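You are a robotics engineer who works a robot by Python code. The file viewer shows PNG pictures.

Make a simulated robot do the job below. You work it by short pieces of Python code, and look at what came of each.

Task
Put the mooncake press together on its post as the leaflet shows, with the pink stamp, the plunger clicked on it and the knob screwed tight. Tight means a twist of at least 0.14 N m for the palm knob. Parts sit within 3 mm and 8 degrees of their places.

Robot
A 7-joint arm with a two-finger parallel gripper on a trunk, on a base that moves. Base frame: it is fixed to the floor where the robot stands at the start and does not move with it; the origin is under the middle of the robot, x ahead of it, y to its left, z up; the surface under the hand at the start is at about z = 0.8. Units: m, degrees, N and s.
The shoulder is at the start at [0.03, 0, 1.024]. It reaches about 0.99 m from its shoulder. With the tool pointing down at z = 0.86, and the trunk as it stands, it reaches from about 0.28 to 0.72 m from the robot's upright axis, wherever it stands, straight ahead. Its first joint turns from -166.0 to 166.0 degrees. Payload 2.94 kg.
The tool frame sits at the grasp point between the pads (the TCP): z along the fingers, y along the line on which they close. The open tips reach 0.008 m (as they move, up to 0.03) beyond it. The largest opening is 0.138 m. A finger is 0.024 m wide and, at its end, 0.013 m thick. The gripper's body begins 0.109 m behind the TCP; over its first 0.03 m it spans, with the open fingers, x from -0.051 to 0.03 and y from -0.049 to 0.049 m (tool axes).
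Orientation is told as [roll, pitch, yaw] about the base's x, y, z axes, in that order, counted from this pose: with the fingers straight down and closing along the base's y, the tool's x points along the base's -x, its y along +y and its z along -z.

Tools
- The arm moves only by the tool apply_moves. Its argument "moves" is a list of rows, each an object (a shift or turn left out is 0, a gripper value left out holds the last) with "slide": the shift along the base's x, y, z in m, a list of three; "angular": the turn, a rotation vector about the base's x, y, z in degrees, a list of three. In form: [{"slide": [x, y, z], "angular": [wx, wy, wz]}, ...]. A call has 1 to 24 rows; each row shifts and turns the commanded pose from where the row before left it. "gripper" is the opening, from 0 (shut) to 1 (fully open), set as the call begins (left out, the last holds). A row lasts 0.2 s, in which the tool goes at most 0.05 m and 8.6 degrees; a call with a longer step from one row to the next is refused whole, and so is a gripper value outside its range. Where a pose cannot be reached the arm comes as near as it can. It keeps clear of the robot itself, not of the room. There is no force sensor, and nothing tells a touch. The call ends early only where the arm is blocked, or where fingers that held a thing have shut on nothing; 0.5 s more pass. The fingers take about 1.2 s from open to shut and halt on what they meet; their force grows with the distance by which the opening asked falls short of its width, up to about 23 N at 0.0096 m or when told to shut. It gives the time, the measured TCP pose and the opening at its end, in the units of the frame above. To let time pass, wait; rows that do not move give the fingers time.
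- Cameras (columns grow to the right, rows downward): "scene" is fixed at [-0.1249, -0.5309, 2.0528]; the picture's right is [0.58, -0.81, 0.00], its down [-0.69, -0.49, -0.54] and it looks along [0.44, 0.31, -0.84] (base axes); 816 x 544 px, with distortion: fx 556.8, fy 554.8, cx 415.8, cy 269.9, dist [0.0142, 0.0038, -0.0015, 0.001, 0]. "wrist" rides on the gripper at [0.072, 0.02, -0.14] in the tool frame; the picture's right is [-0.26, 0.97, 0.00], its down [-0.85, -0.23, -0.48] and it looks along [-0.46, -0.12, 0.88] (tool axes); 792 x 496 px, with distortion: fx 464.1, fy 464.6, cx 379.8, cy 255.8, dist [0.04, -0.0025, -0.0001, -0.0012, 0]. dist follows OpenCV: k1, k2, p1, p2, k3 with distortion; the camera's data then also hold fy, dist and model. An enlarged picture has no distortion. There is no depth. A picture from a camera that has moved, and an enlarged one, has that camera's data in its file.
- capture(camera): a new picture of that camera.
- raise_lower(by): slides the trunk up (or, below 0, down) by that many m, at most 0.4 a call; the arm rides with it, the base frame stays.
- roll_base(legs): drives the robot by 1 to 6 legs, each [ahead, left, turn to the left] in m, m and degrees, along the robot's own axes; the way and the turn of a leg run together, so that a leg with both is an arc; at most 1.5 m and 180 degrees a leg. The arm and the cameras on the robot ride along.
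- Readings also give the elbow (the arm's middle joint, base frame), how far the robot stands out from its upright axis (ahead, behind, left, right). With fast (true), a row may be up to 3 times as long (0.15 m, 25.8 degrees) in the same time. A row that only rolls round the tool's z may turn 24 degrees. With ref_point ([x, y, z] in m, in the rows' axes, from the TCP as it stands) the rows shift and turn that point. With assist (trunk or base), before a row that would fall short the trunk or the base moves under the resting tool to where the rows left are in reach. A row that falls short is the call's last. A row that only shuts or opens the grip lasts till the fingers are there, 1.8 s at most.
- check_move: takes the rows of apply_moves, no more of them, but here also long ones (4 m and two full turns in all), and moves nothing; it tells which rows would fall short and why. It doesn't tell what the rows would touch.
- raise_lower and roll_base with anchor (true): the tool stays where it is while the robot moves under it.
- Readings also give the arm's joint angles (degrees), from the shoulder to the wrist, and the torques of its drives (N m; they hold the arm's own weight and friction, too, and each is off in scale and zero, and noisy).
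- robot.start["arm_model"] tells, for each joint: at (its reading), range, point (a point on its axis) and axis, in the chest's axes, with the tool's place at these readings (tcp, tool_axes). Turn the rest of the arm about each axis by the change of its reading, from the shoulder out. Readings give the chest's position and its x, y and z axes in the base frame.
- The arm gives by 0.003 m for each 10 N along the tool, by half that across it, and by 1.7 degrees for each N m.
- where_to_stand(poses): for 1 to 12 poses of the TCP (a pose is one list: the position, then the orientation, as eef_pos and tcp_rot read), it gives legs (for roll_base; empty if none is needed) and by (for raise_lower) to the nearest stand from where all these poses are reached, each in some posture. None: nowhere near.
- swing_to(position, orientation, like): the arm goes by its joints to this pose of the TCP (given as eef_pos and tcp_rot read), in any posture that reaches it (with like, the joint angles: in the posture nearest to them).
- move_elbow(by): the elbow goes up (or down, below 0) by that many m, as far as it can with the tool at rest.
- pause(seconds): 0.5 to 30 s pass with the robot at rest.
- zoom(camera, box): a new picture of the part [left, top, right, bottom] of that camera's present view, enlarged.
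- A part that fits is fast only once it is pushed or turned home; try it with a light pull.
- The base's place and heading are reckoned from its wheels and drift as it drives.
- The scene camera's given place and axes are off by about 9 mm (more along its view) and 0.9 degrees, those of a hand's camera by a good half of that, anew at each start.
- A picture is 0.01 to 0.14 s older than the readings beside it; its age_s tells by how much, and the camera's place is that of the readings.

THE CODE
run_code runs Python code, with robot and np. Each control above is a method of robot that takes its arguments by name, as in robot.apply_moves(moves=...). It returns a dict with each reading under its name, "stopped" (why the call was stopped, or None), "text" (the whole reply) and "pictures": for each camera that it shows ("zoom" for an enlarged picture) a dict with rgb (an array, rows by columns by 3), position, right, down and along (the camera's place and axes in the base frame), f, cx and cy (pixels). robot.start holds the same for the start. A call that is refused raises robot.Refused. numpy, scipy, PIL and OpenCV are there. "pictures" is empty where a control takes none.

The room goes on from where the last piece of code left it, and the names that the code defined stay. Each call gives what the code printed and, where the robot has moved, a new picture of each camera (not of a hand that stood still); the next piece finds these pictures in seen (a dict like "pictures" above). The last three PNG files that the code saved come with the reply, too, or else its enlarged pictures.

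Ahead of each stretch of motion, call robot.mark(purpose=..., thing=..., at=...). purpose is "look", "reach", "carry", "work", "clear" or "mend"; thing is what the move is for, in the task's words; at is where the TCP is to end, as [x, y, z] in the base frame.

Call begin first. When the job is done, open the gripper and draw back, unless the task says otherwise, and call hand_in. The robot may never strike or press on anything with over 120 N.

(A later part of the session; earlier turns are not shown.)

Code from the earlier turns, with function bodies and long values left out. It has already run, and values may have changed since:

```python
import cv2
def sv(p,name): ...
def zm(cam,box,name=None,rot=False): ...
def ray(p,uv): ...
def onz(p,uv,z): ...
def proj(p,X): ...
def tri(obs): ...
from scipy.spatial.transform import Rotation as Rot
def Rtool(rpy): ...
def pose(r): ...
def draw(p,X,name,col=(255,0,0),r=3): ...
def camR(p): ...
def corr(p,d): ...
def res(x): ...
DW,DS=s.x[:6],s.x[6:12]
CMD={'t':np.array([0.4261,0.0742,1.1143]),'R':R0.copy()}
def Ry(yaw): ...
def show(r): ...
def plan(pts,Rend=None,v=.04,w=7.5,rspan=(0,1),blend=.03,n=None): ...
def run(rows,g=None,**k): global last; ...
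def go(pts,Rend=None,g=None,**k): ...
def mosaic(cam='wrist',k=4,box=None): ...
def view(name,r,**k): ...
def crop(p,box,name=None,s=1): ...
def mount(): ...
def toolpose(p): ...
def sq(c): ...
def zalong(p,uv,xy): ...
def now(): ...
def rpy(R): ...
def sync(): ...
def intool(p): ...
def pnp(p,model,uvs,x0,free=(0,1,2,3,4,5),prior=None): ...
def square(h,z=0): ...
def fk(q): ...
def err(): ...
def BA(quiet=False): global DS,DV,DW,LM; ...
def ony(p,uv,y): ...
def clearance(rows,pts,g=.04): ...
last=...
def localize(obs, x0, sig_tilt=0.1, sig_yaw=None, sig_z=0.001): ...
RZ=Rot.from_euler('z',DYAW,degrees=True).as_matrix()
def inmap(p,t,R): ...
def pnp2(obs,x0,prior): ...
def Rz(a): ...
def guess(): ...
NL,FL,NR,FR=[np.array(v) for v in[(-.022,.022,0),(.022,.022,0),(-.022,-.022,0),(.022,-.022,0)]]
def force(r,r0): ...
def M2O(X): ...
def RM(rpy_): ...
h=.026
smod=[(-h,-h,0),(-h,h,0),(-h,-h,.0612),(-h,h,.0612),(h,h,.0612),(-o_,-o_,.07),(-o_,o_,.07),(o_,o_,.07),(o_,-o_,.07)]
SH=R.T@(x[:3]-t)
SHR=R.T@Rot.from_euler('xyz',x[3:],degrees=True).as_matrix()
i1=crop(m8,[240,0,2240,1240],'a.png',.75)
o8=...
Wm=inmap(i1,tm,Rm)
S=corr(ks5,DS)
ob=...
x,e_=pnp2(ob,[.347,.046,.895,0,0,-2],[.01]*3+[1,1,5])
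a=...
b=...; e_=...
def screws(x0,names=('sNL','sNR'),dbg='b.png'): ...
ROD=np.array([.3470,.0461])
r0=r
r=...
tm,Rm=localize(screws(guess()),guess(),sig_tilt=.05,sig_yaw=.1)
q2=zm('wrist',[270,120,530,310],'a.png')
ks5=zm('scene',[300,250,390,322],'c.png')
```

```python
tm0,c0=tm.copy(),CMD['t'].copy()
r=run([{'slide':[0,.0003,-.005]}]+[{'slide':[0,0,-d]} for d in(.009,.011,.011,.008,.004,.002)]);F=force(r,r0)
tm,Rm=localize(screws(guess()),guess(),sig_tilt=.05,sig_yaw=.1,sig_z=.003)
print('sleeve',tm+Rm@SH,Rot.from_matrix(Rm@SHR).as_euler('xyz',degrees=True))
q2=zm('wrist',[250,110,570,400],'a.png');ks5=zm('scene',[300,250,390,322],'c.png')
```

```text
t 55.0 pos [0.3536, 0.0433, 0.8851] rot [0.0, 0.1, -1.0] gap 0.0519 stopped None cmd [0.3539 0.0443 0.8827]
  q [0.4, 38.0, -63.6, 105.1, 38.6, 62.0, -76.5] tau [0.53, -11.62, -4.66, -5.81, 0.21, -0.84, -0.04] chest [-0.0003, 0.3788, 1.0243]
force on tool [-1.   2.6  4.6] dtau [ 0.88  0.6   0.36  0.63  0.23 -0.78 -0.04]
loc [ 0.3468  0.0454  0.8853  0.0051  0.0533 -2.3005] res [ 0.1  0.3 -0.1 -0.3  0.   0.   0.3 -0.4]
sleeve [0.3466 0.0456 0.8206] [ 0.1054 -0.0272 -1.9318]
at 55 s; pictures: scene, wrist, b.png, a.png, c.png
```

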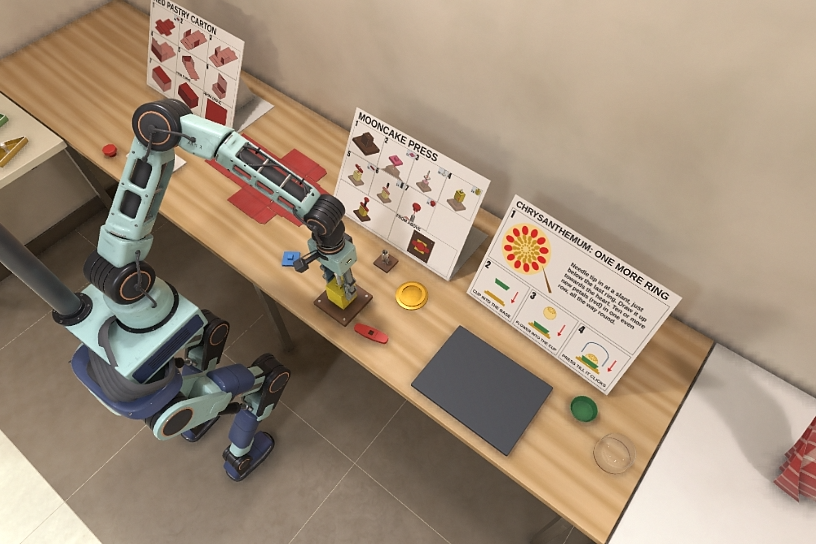

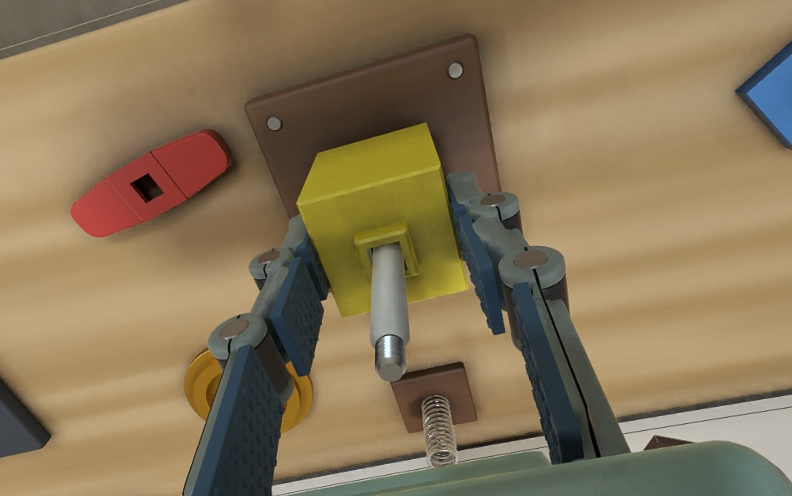

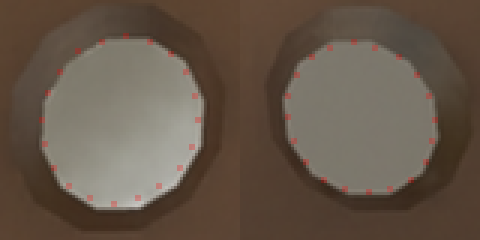

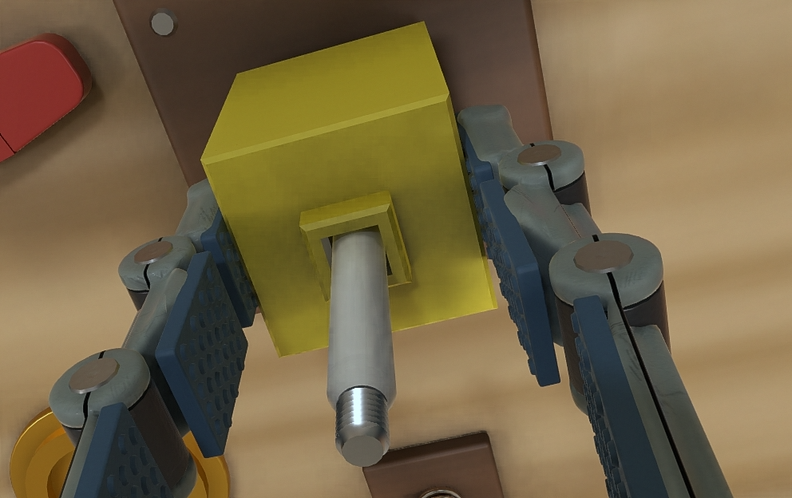

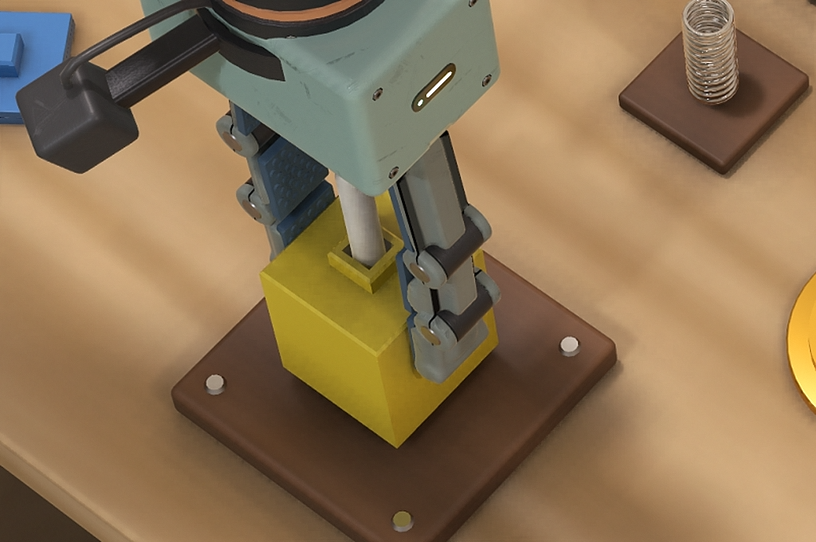

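```python
cb,yb,_=sq([LM['h%d'%i] for i in range(4)]);print(cb,yb,_)
hov=M2O([cb[0],cb[1],.885])
rows=plan([CMD['t']+[0,0,.125],[hov[0],hov[1],1.0],hov],RM([0,0,yb-90]),v=.04,blend=.035,rspan=(.25,.9),w=8.4)
print(len(rows),robot.check_move(moves=rows+[{'slide':[0,0,-.056]}])['text'])
rodpts=np.array([M2O([*ROD,z]) for z in np.linspace(.89,.9466,10)]);print(clearance(rows+[{'slide':[0,0,-.056]}],rodpts,.064))
robot.mark(purpose='clear',thing='yellow mould sleeve',at=CMD['t'].tolist())
r=run([{}],g=.064)
ks5=zm('scene',[300,250,390,322],'c.png')
```

```text
[ 0.3137 -0.0719  0.8079] 9.935790938460258 [0.0123 0.0119 0.0121 0.0119]
17 every row is in reach
[0.    0.    0.    0.    0.    0.019 0.03  0.029 0.03  0.043 0.062 0.075
 0.084 0.092 0.088 0.071 0.064 0.013]
t 55.6 pos [0.3549, 0.0431, 0.8839] rot [0.0, 0.0, -1.0] gap 0.0641 stopped None cmd [0.3539 0.0443 0.8827]
  q [0.4, 38.0, -63.5, 105.2, 38.6, 61.8, -76.5] tau [-0.52, -12.67, -5.33, -5.77, -0.13, -0.05, 0.02] chest [-0.0001, 0.3785, 1.0242]
at 56 s; pictures: scene, wrist, c.png
```

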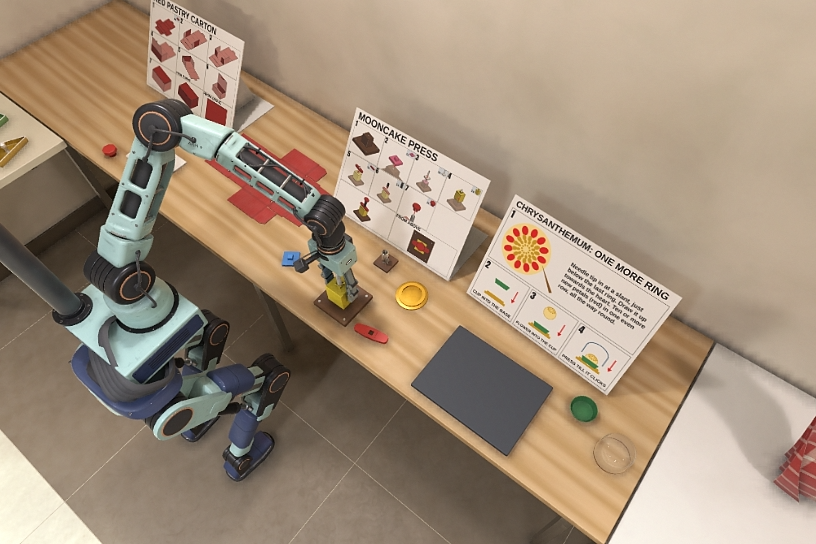

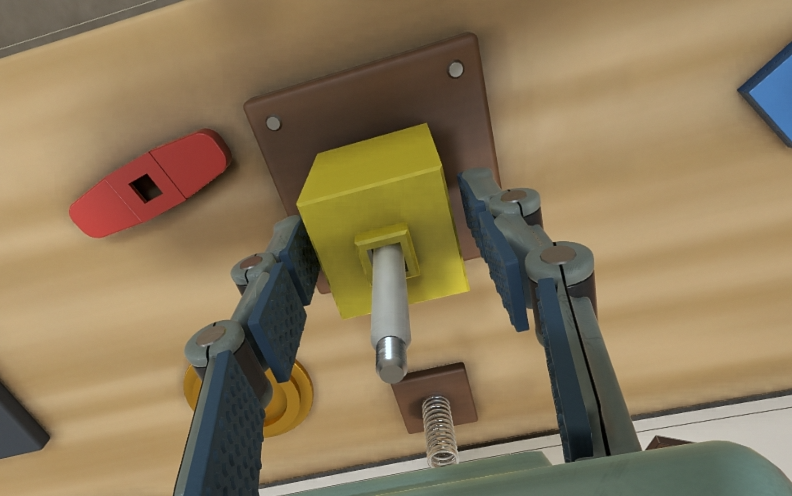

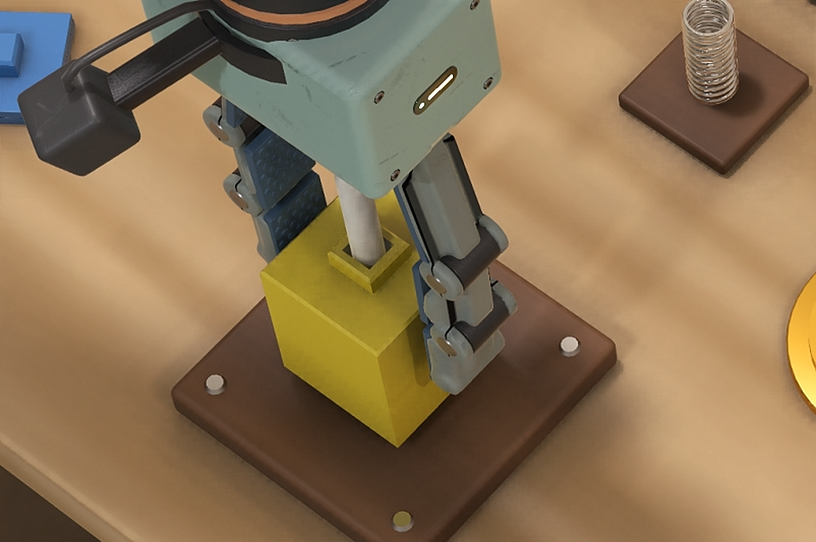

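```python
robot.mark(purpose='reach',thing='red handle bar',at=M2O([cb[0],cb[1],.830]).tolist())
r=run(rows);err()
m9=mosaic(box=(250,0,620,290));i1=crop(m9,[1000,0,2480,1160],'a.png',.8);ks6=zm('scene',[305,250,385,322],'b.png')
```

```text
t 59.4 pos [0.3231, -0.0737, 0.8845] rot [0.0, 0.2, -78.9] gap 0.0641 stopped None cmd [ 0.3226 -0.0741  0.884 ]
  q [15.9, 55.8, -72.5, 88.2, 54.1, 76.8, -14.4] tau [-0.69, -16.99, -7.58, -4.38, 0.04, -0.05, -0.01] chest [0.0, 0.3788, 1.0234]
now [ 0.3231 -0.0734  0.8858] [  0.03   0.14 -78.78] err mm [0.5 0.8 1.8]
at 59 s; pictures: scene, wrist, a.png, b.png
```

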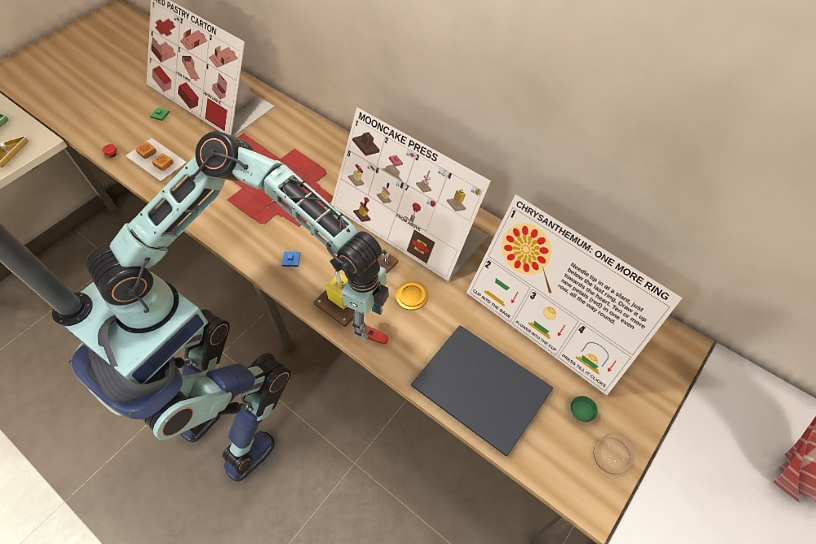

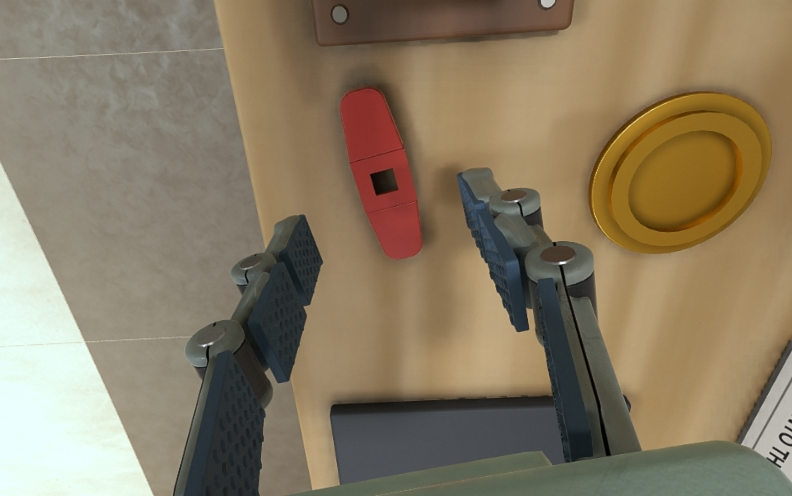

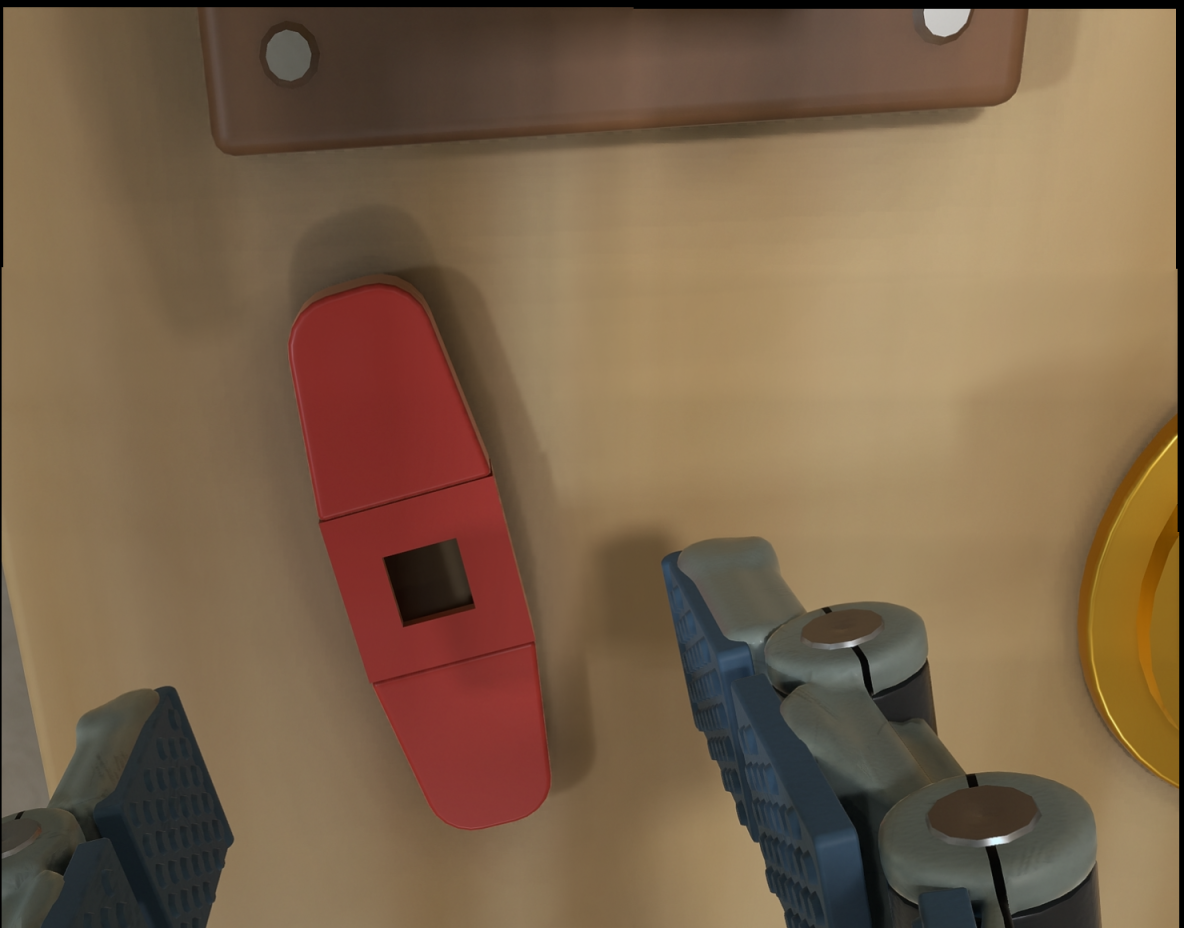

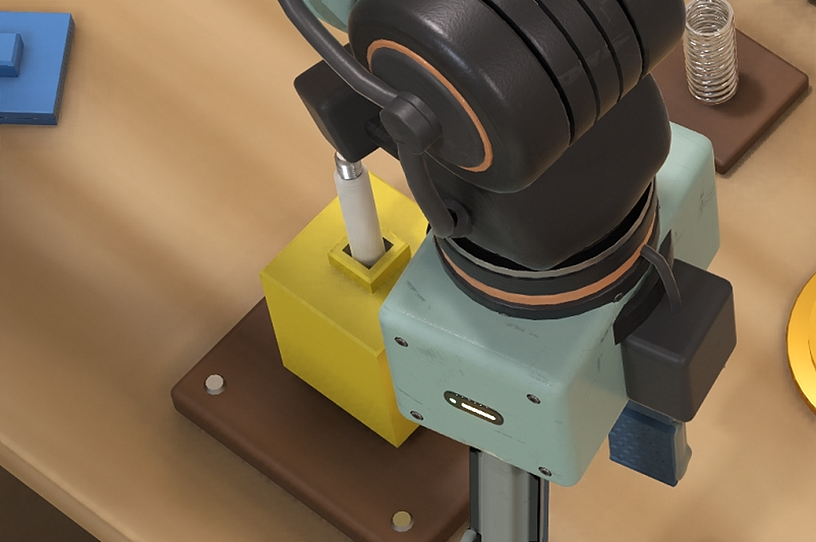

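```python
o9=[('sNR',i1,(288.5,55)),('h0',i1,(403,627)),('h1',i1,(383.5,558)),('h2',i1,(456.5,538.5)),('h3',i1,(475.5,608.5))]
tm,Rm=localize(o9,guess(),sig_tilt=.05,sig_yaw=.1)
Wm=inmap(i1,tm,Rm)
cc=[onz(Wm,uv,.8079) for uv in[(372,684),(319,522),(493,475),(535,642)]];print(sq(cc),onz(Wm,(352,288),.8079),onz(Wm,(492,827),.8079))
cb2,yb2,_=sq(cc)
d=np.array([cb2[0],cb2[1],.8302])-tm;print(d)
if np.abs(d[:2]).max()<.003:
    r=go([CMD['t']+RZ@d],Rz(yb2-90-rpy(Rm)[2])@CMD['R'],g=.044,v=.02);r0=r
    r=run([{}],g=.016);err();force(r,r0)
    q1=zm('wrist',[250,90,530,320],'a.png');q2=zm('wrist',[305,170,465,270],'b.png')
```

```text
loc [  0.3144  -0.0718   0.8845   0.0232   0.1392 -80.045 ] res [ 0.7  0.3 -0.4  0.2 -0.9  0.4 -0.1 -0.3  0.5 -0.8 -0.   0.  -1.1 -0.5]
(array([ 0.3138, -0.0719,  0.8079]), np.float64(10.021627571919803), array([0.0276, 0.0285, 0.028 , 0.0284])) [ 0.3067 -0.0262  0.8079] [ 0.3204 -0.1171  0.8079]
[-0.0006 -0.0001 -0.0543]
t 60.7 pos [0.3231, -0.0743, 0.8303] rot [0.0, 0.2, -78.9] gap 0.0439 stopped None cmd [ 0.3219 -0.0742  0.8297]
  q [16.8, 59.5, -69.0, 90.9, 57.9, 71.7, -16.5] tau [-0.48, -17.5, -7.68, -3.74, -0.11, -0.05, -0.03] chest [-0.0001, 0.3793, 1.0245]
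t 61.4 pos [0.3232, -0.0739, 0.8318] rot [0.0, 0.2, -78.9] gap 0.0279 stopped None cmd [ 0.3219 -0.0742  0.8297]
  q [16.8, 59.4, -69.0, 90.9, 57.8, 71.8, -16.5] tau [-0.29, -16.94, -7.48, -4.2, 0.01, 0.03, 0.02] chest [-0.0001, 0.3793, 1.0245]
now [ 0.3226 -0.0735  0.831 ] [ -0.02   0.25 -78.74] err mm [0.7 0.7 1.3]
force on tool [-0.5  0.   0.4] dtau [ 0.19  0.56  0.2  -0.46  0.12  0.08  0.05]
at 61 s; pictures: scene, wrist, a.png, b.png
```

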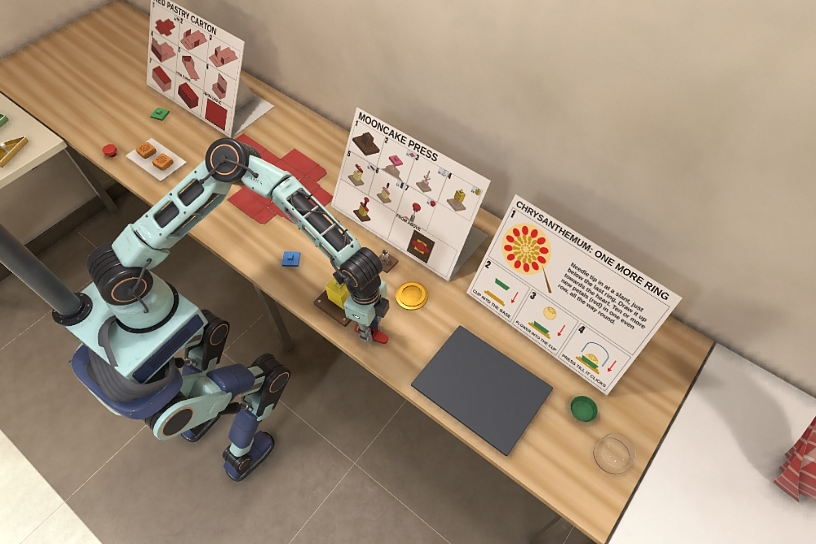

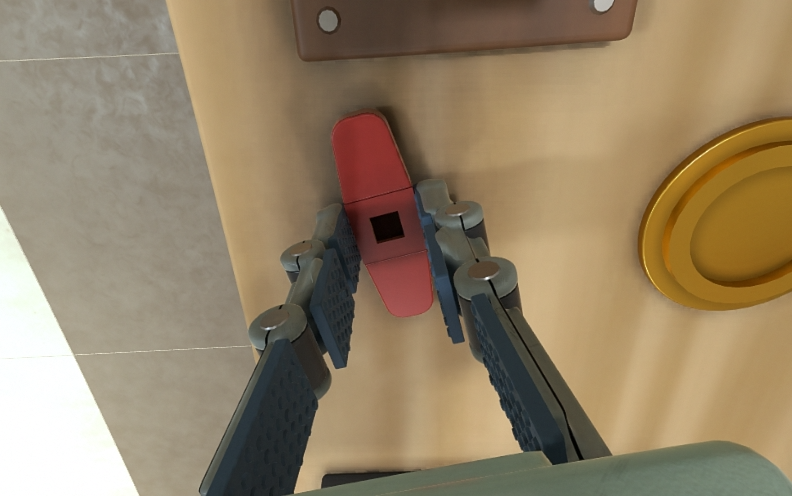

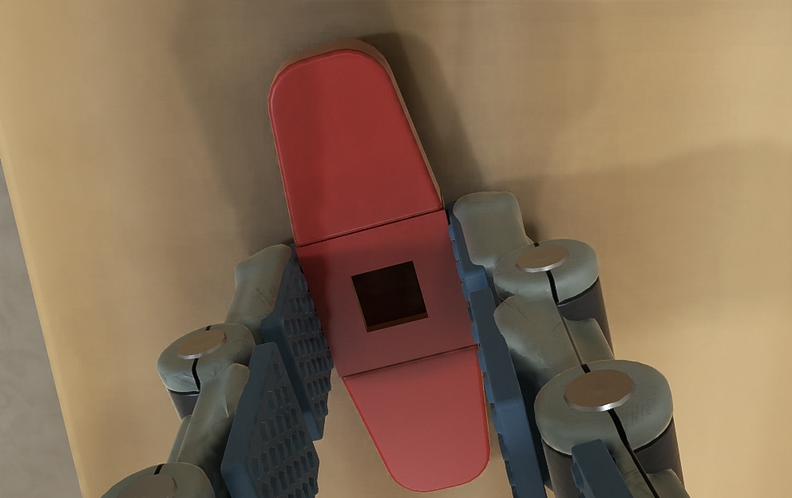

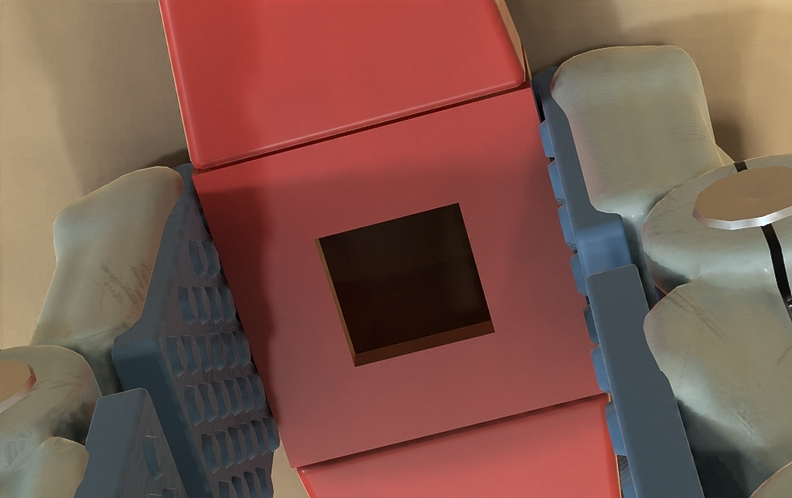

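```python
t,R=toolpose(q2);Wq=corr(q2,DW)
a_=.014;o_=.006
bmod=[(-a_,-a_,0),(-a_,a_,0),(a_,a_,0),(a_,-a_,0),(-o_,-o_,0),(-o_,o_,0),(o_,o_,0),(o_,-o_,0)]
buv=[(192,174),(531,87),(602,393),(291,467),(315,239),(458,202.5),(495,332),(355.5,367)]
x,e_=pnp2([(Wq,X,u) for X,u in zip(bmod,buv)],[.322,-.074,.808,0,0,-79],[.01]*3+[.2,.2,5]);print(x,e_)
BH=R.T@(x[:3]-t);BHR=R.T@Rot.from_euler('xyz',x[3:],degrees=True).as_matrix();print(BH,BHR)
ROD=np.array([.3470,.0460])
Rt=Rz(-91.9)@BHR.T;print(rpy(Rt))
tgt=M2O(np.r_[ROD,.9605]-Rt@BH);print(tgt)
robot.mark(purpose='carry',thing='red handle bar',at=(tgt-[0,0,.067]).tolist())
r=go([[CMD['t'][0],CMD['t'][1],1.005],[tgt[0],tgt[1],1.005],tgt],RZ@Rt,v=.035,blend=.03,rspan=(.15,.8));err();r0=r
m10=mosaic(box=(250,0,560,320));i1=crop(m10,[1000,0,2240,1280],'a.png',.8);ks5=zm('scene',[300,250,390,322],'c.png')
```

```text
[  0.3227  -0.0742   0.8077  -0.0985  -0.1481 -79.0843] [ 0.9  0.5 -0.3  1.6  4.9 -1.1 -1.6 -0.2  0.3 -0.2 -0.5  0.9 -2.4 -0.1
 -1.3 -1.7  0.1 -0.  -0.  -0.5 -0.7 -0. ]
[-0.0008 -0.      0.0233] [[-1.     -0.0061  0.0069]
 [-0.006   1.      0.0013]
 [-0.0069  0.0013 -1.    ]]
[  0.0759   0.3971 -91.5531]
[0.3533 0.0451 0.9828]
t 64.1 pos [0.3539, 0.0429, 0.9821] rot [0.0, 0.4, -90.2] gap 0.0279 stopped None cmd [0.3533 0.0451 0.9828]
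  q [-7.9, 47.0, -88.3, 96.7, 47.3, 84.6, 5.7] tau [-0.73, -13.01, -7.1, -5.12, 0.04, -0.03, 0.0] chest [0.0005, 0.3791, 1.0227]
now [0.3549 0.0447 0.983 ] [  0.01   0.39 -90.21] err mm [ 1.6 -0.3  0.2]
at 64 s; pictures: scene, wrist, a.png, c.png
```

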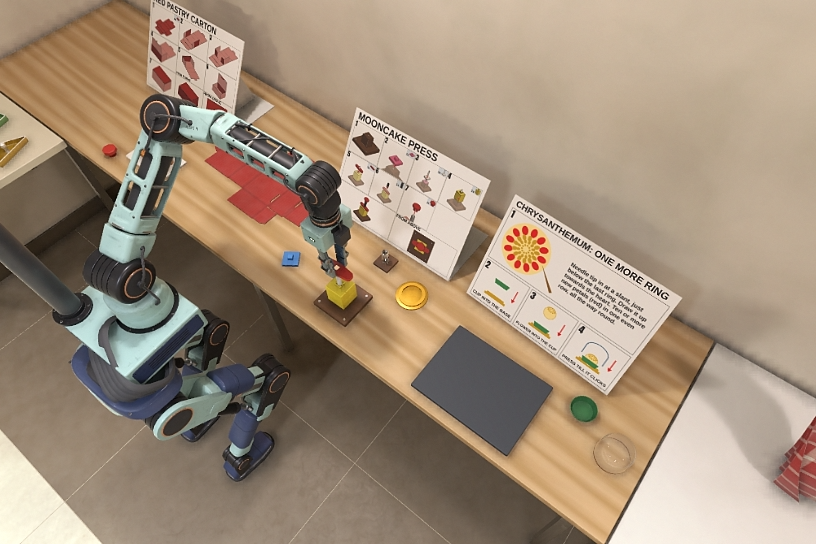

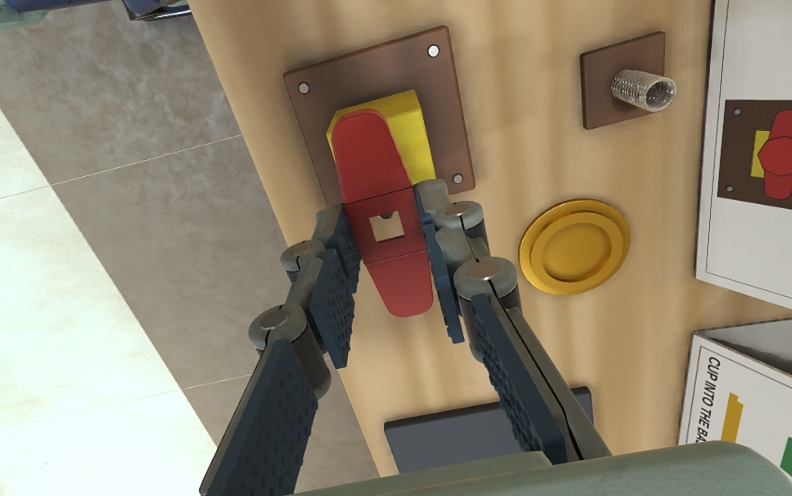

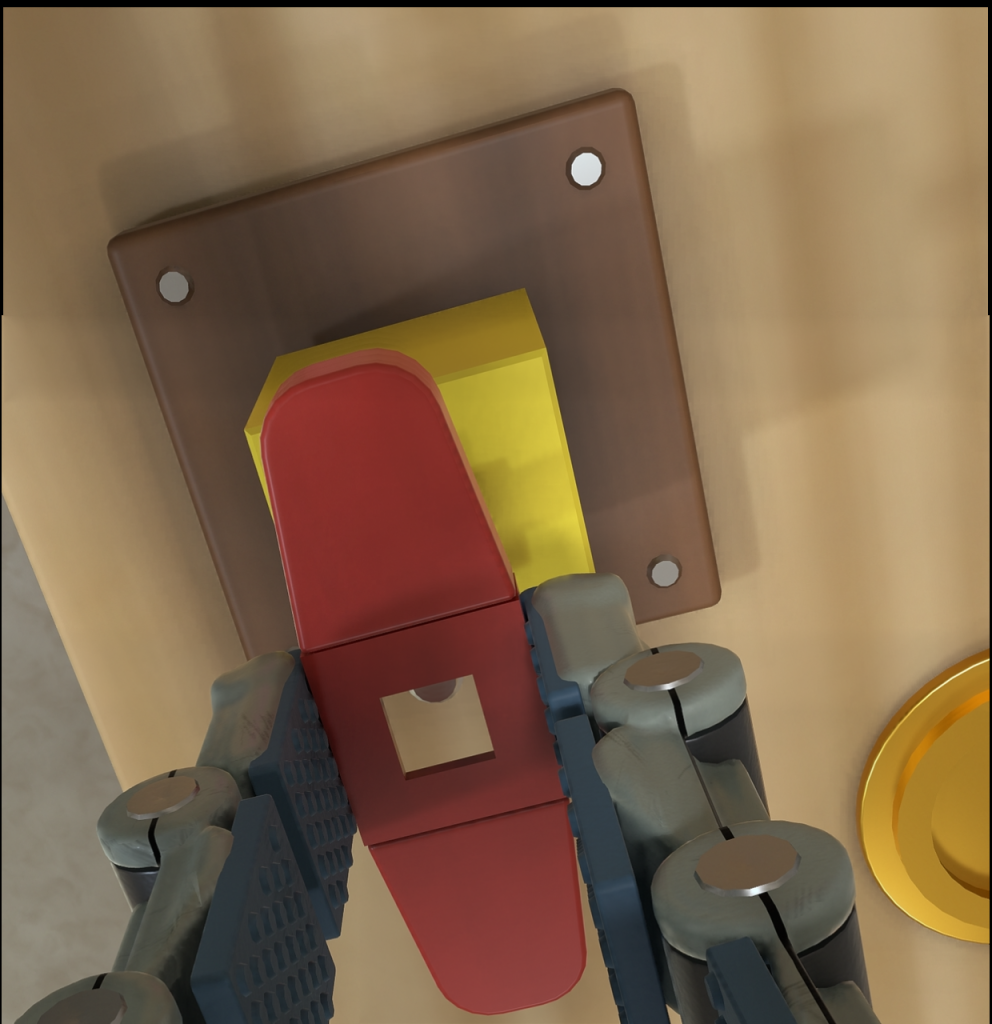

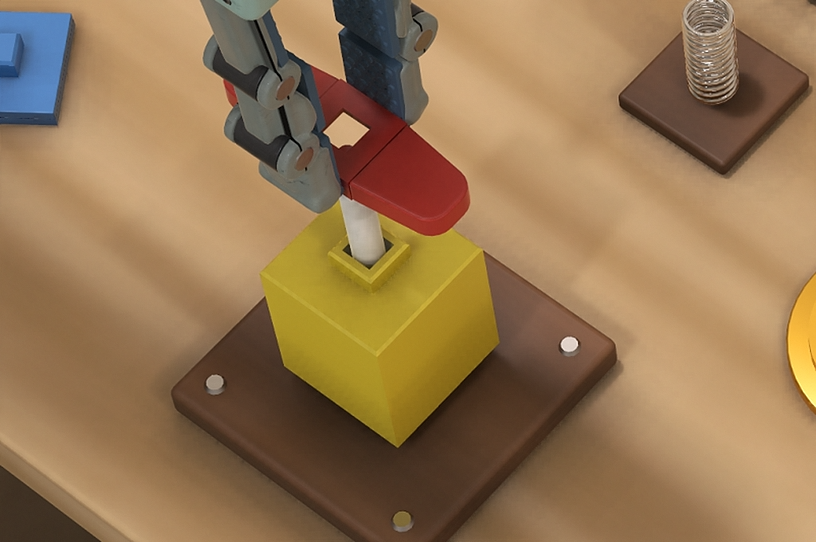

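```python
tm,Rm=localize([('sNL',i1,(174,286.5)),('sFL',i1,(586.5,169)),('sFR',i1,(665,574))],guess(),sig_tilt=.05,sig_yaw=.1);T10=(tm,Rm,zm('wrist',[560,20,720,140],'a.png'))
Wm=inmap(i1,tm,Rm);S=corr(ks5,DS)
print('bar from grip',tm+Rm@BH,Rot.from_matrix(Rm@BHR).as_euler('xyz',degrees=True))
ob=[(Wm,X,u) for X,u in zip(bmod[4:],[(380,697.5),(472,674),(496,757),(406,780)])]
x,e_=pnp2(ob+[(S,bmod[5],(345,111)),(S,bmod[6],(371,129))],np.r_[tm+Rm@BH,0,0,-92],[.01,.01,.0005]+[.1,.1,.5]);print('bar',x,e_)
ob=[(S,(-h,h,0),(284,368)),(S,(-h,-h,0),(398,447)),(S,(h,-h,0),(499,342)),(S,(-h,h,.0612),(261,273)),(S,(-h,-h,.0612),(378,356)),(S,(h,-h,.0612),(484,250)),(Wm,(-h,h,0),(277,356)),(Wm,(h,h,0),(525,289)),(Wm,(-h,h,.0612),(244,430)),(Wm,(h,h,.0612),(546,346))]
xs,e_=pnp2(ob,[.347,.046,.82,0,0,-2],[.01]*3+[1,1,5]);print('sleeve',xs,e_)
print('tip edge',onz(Wm,(436,701),.9466))
```

```text
loc [  0.3471   0.0454   0.9834   0.0133   0.3928 -91.4358] res [ 0.5 -0.2 -0.4  0.2 -0.  -0.2  0.  -0.  -0.9  0. ]
bar from grip [0.347  0.0448 0.9602] [ -0.0626  -0.0046 -91.7823]
bar [  0.3471   0.0445   0.9595  -0.0081  -0.0083 -91.6449] [ 0.9  0.2  0.4  0.8 -0.8  0.5  0.2 -0.9 -2.4 -0.7  0.   0.5  0.  -0.
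 -1.2 -0.1 -0.1  0.7]
sleeve [ 0.3471  0.0454  0.8199  0.0317  0.0236 -1.8172] [ 0.4 -1.4  0.3  0.9  0.1  0.4 -1.4  0.7 -0.6  0.8 -1.7 -1.1  0.3  1.2
 -0.9 -1.2  1.7 -0.4  0.2  0.9  0.  -0.1 -0.   0.   0.   0. ]
tip edge [0.3463 0.0427 0.9466]
at 64 s; pictures: a.png
```

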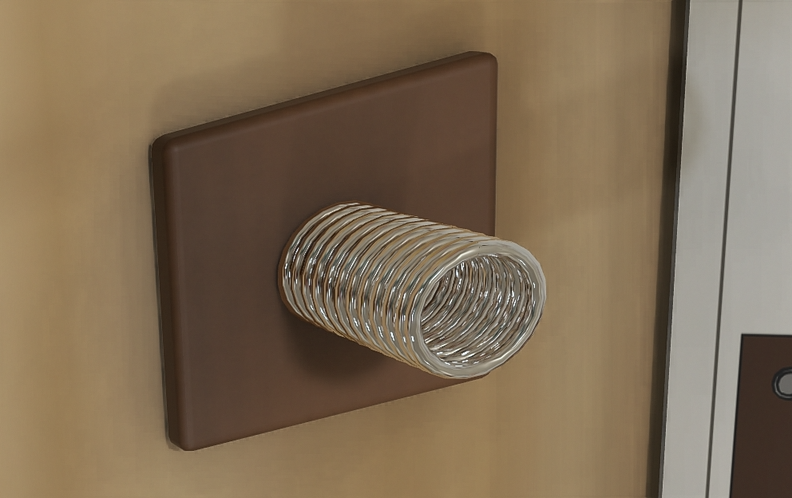

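```python
tm0,c0=tm.copy(),CMD['t'].copy()
r=run([{'slide':[0,.0009,-.003]},{'slide':[0,0,-.004]},{'slide':[0,0,-.004]},{'slide':[0,0,-.003]}]);r0=r
tm,Rm=localize(screws(guess(),('sNL','sFL')),guess(),sig_tilt=.05,sig_yaw=.1)
print('bar',tm+Rm@BH,Rot.from_matrix(Rm@BHR).as_euler('xyz',degrees=True))
q3=zm('wrist',[305,170,465,270],'a.png')
```

```text
t 65.2 pos [0.3527, 0.0451, 0.9689] rot [0.0, 0.4, -90.2] gap 0.0279 stopped None cmd [0.3533 0.046  0.9688]
  q [-8.3, 47.5, -87.5, 98.4, 48.0, 82.8, 5.2] tau [0.16, -12.27, -6.87, -5.36, 0.01, 0.01, 0.02] chest [0.0005, 0.3791, 1.0227]
loc [  0.3468   0.0473   0.9702   0.0947   0.3853 -91.4446] res [-0.4  0.3  0.3 -0.2 -0.   0.   0.7  0.2]
bar [0.3468 0.0467 0.9469] [  0.0189  -0.0116 -91.7916]
at 65 s; pictures: scene, wrist, b.png, a.png
```

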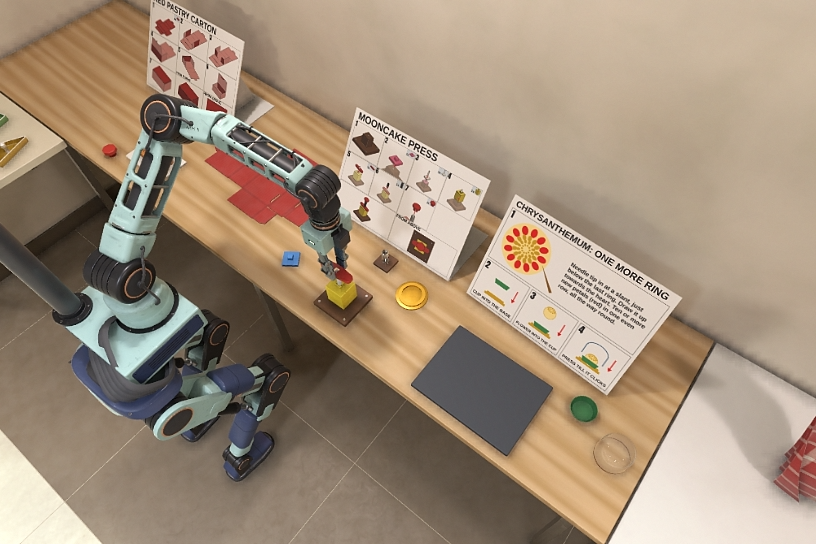

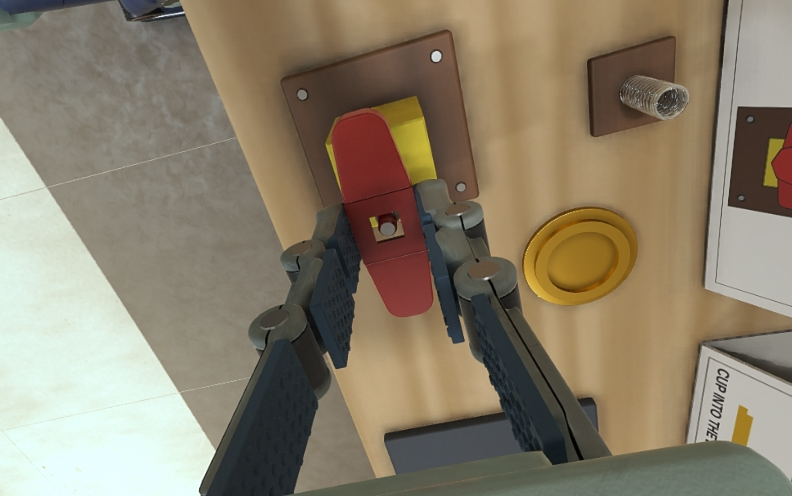

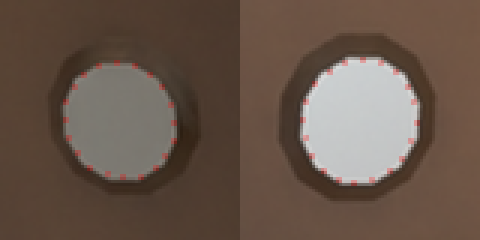

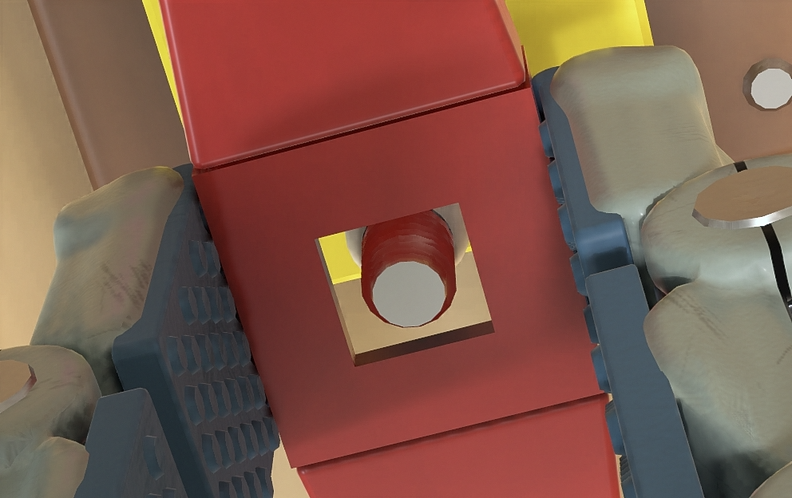

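```python
tm0,c0=tm.copy(),CMD['t'].copy()
r=run([{'slide':[.0001,-.0006,-.003]},{'slide':[0,0,-.004]},{'slide':[0,0,-.003]},{'slide':[0,0,-.003]}]);F=force(r,r0)
if F[2]<4:
    r=run([{'slide':[0,0,-d]} for d in(.005,.009,.009,.006,.003)]);F=force(r,r0)
tm,Rm=localize(screws(guess(),('sNL','sFL')),guess(),sig_tilt=.05,sig_yaw=.1)
print('bar',tm+Rm@BH,Rot.from_matrix(Rm@BHR).as_euler('xyz',degrees=True))
q3=zm('wrist',[250,90,530,330],'a.png');ks5=zm('scene',[300,250,390,322],'c.png')
```

```text
t 66.3 pos [0.3543, 0.0456, 0.9583] rot [-0.1, 0.4, -90.2] gap 0.0279 stopped None cmd [0.3534 0.0454 0.9558]
  q [-8.0, 48.1, -86.3, 99.4, 48.7, 81.4, 4.8] tau [-0.21, -12.38, -6.96, -5.25, 0.11, -0.04, 0.02] chest [0.0005, 0.3792, 1.0227]
force on tool [-0.3  0.1 -0. ] dtau [-0.37 -0.11 -0.09  0.11  0.1  -0.05  0.  ]
t 67.6 pos [0.3531, 0.0444, 0.9236] rot [0.0, 0.4, -90.3] gap 0.0279 stopped None cmd [0.3534 0.0454 0.9238]
  q [-7.5, 50.3, -84.0, 102.5, 51.6, 77.9, 2.9] tau [-0.56, -13.0, -7.25, -4.76, 0.02, -0.04, 0.0] chest [0.0004, 0.3797, 1.024]
force on tool [ 0.2 -0.1 -0.5] dtau [-0.72 -0.73 -0.38  0.6   0.01 -0.05 -0.02]
loc [  0.3474   0.0472   0.9246  -0.0205   0.4101 -91.4392] res [ 0.2 -0.1 -0.2  0.   0.  -0.  -0.6  0. ]
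bar [0.3473 0.0466 0.9013] [ -0.0964   0.0124 -91.7854]
at 68 s; pictures: scene, wrist, b.png, a.png, c.png
```

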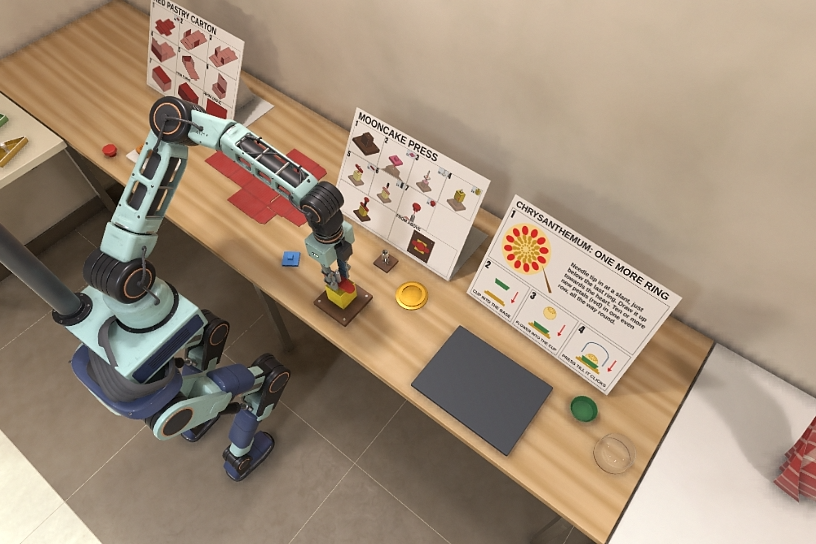

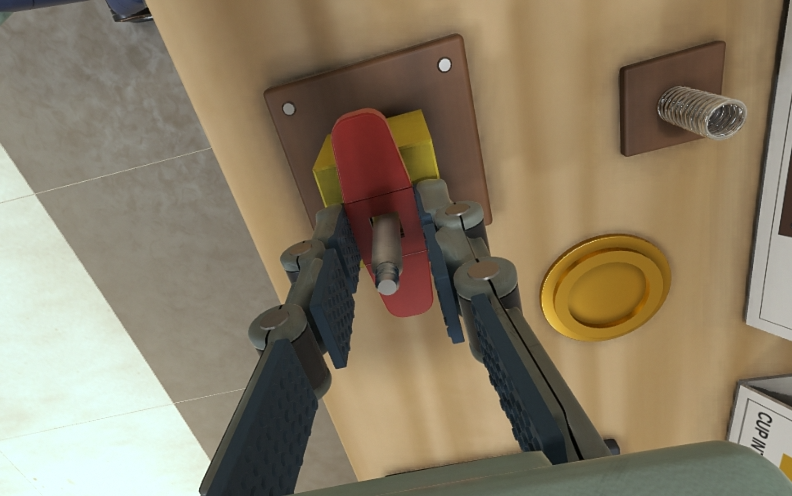

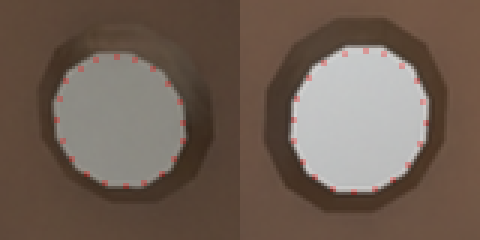

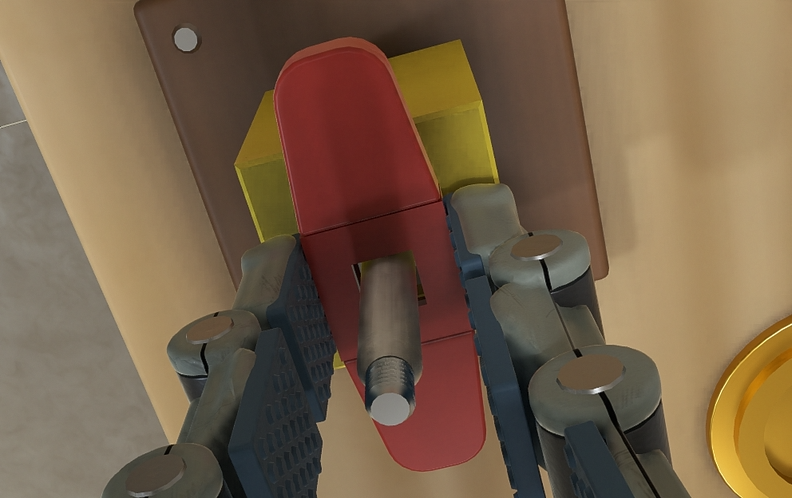

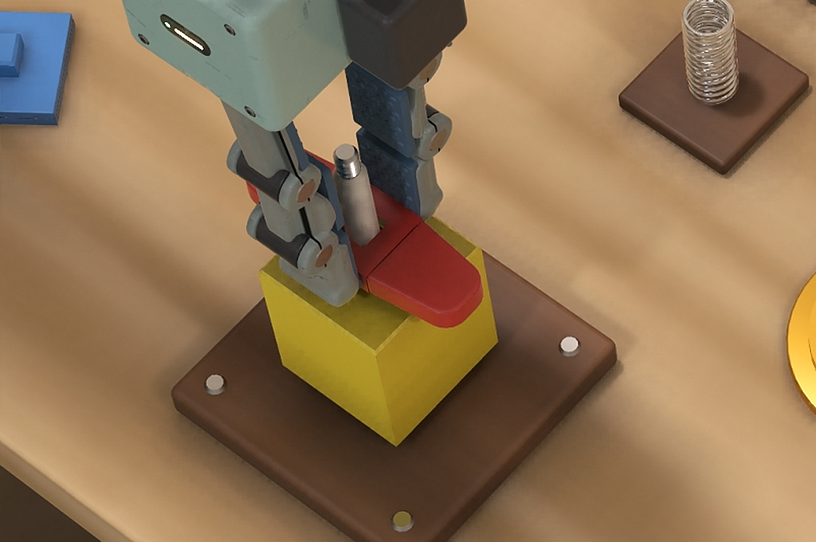

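```python
q3=zm('wrist',[250,90,530,320]);q4=zm('wrist',[305,170,465,270],'b.png')
sv(np.hstack([q1['rgb'][:,200:600],q3['rgb'][:,200:600]]),'a.png')
ks7=zm('scene',[320,268,368,312],'c.png')
```

```text
at 68 s; pictures: b.png, a.png, c.png
```

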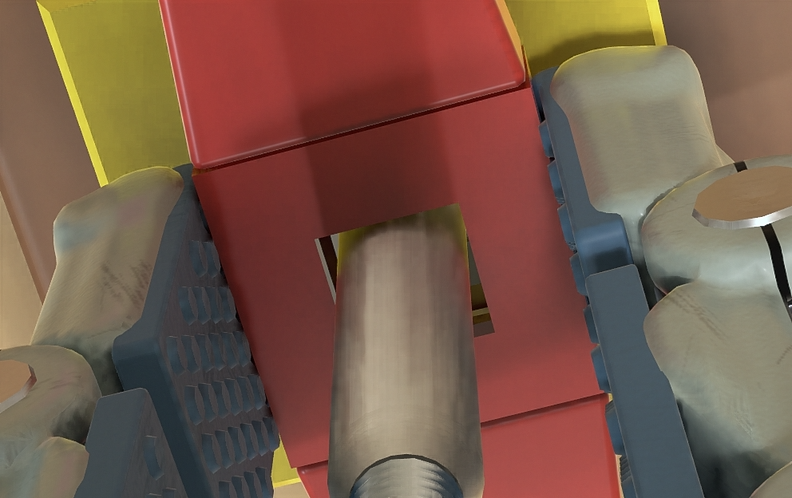

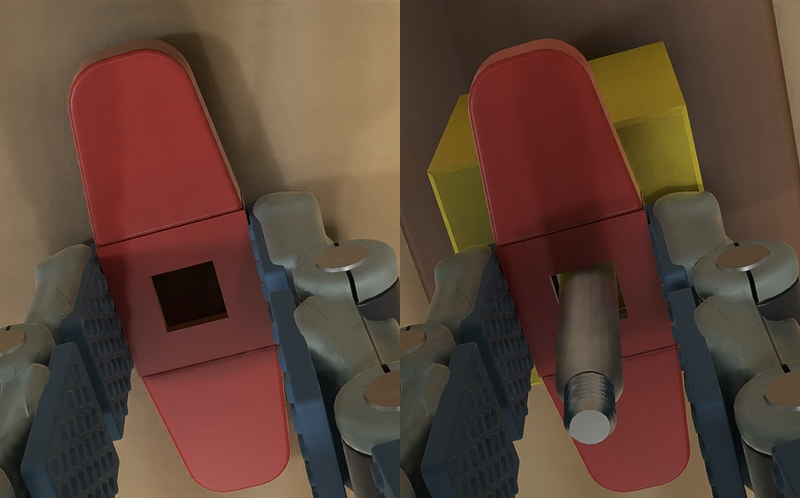

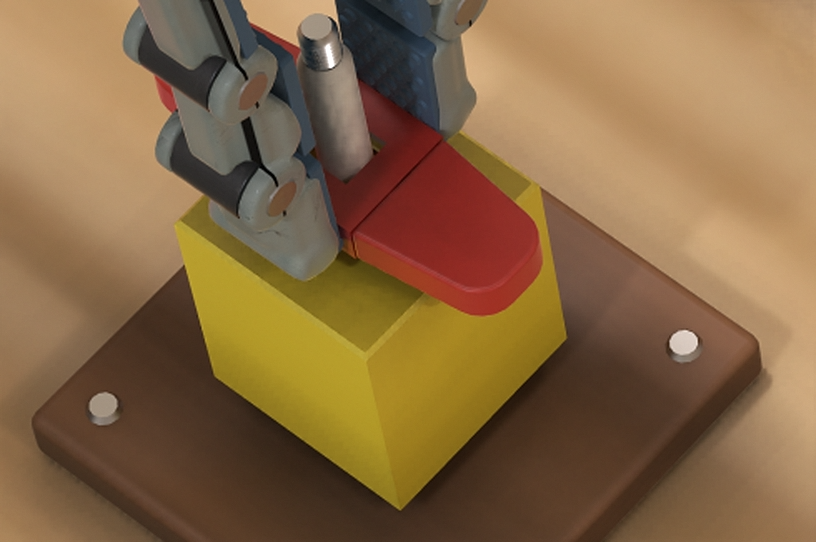

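```python
tm0,c0=tm.copy(),CMD['t'].copy();r0=last
robot.mark(purpose='work',thing='red handle bar',at=(CMD['t']+[0,0,-.009]).tolist())
r=run([{'slide':[-.0002,-.0005,-.002]},{'slide':[0,0,-.0025]},{'slide':[0,0,-.0025]},{'slide':[0,0,-.002]}]);F=force(r,r0)
tm,Rm=localize(screws(guess(),('sNL','sFL')),guess(),sig_tilt=.05,sig_yaw=.1,sig_z=.004)
print('bar',tm+Rm@BH,Rot.from_matrix(Rm@BHR).as_euler('xyz',degrees=True))
q5=zm('wrist',[305,170,465,270],'a.png');ks8=zm('scene',[320,268,368,312],'c.png')
```

```text
t 68.7 pos [0.3543, 0.0441, 0.9145] rot [0.0, 0.4, -90.3] gap 0.0279 stopped None cmd [0.3532 0.0449 0.9148]
  q [-6.9, 50.7, -83.1, 103.0, 52.2, 76.8, 2.5] tau [-0.02, -13.08, -6.95, -4.23, -0.03, 0.08, 0.0] chest [0.0003, 0.3798, 1.024]
force on tool [ 0.4 -0.4  0.8] dtau [ 0.54 -0.08  0.3   0.53 -0.05  0.12  0.  ]
loc [  0.3469   0.0457   0.9159   0.0364   0.3442 -91.4922] res [ 0.2  0.6 -0.1 -0.6 -0.1  0.   0.1  0.7]
bar [0.3469 0.0451 0.8927] [ -0.0391  -0.0531 -91.8388]
at 69 s; pictures: scene, wrist, b.png, a.png, c.png
```

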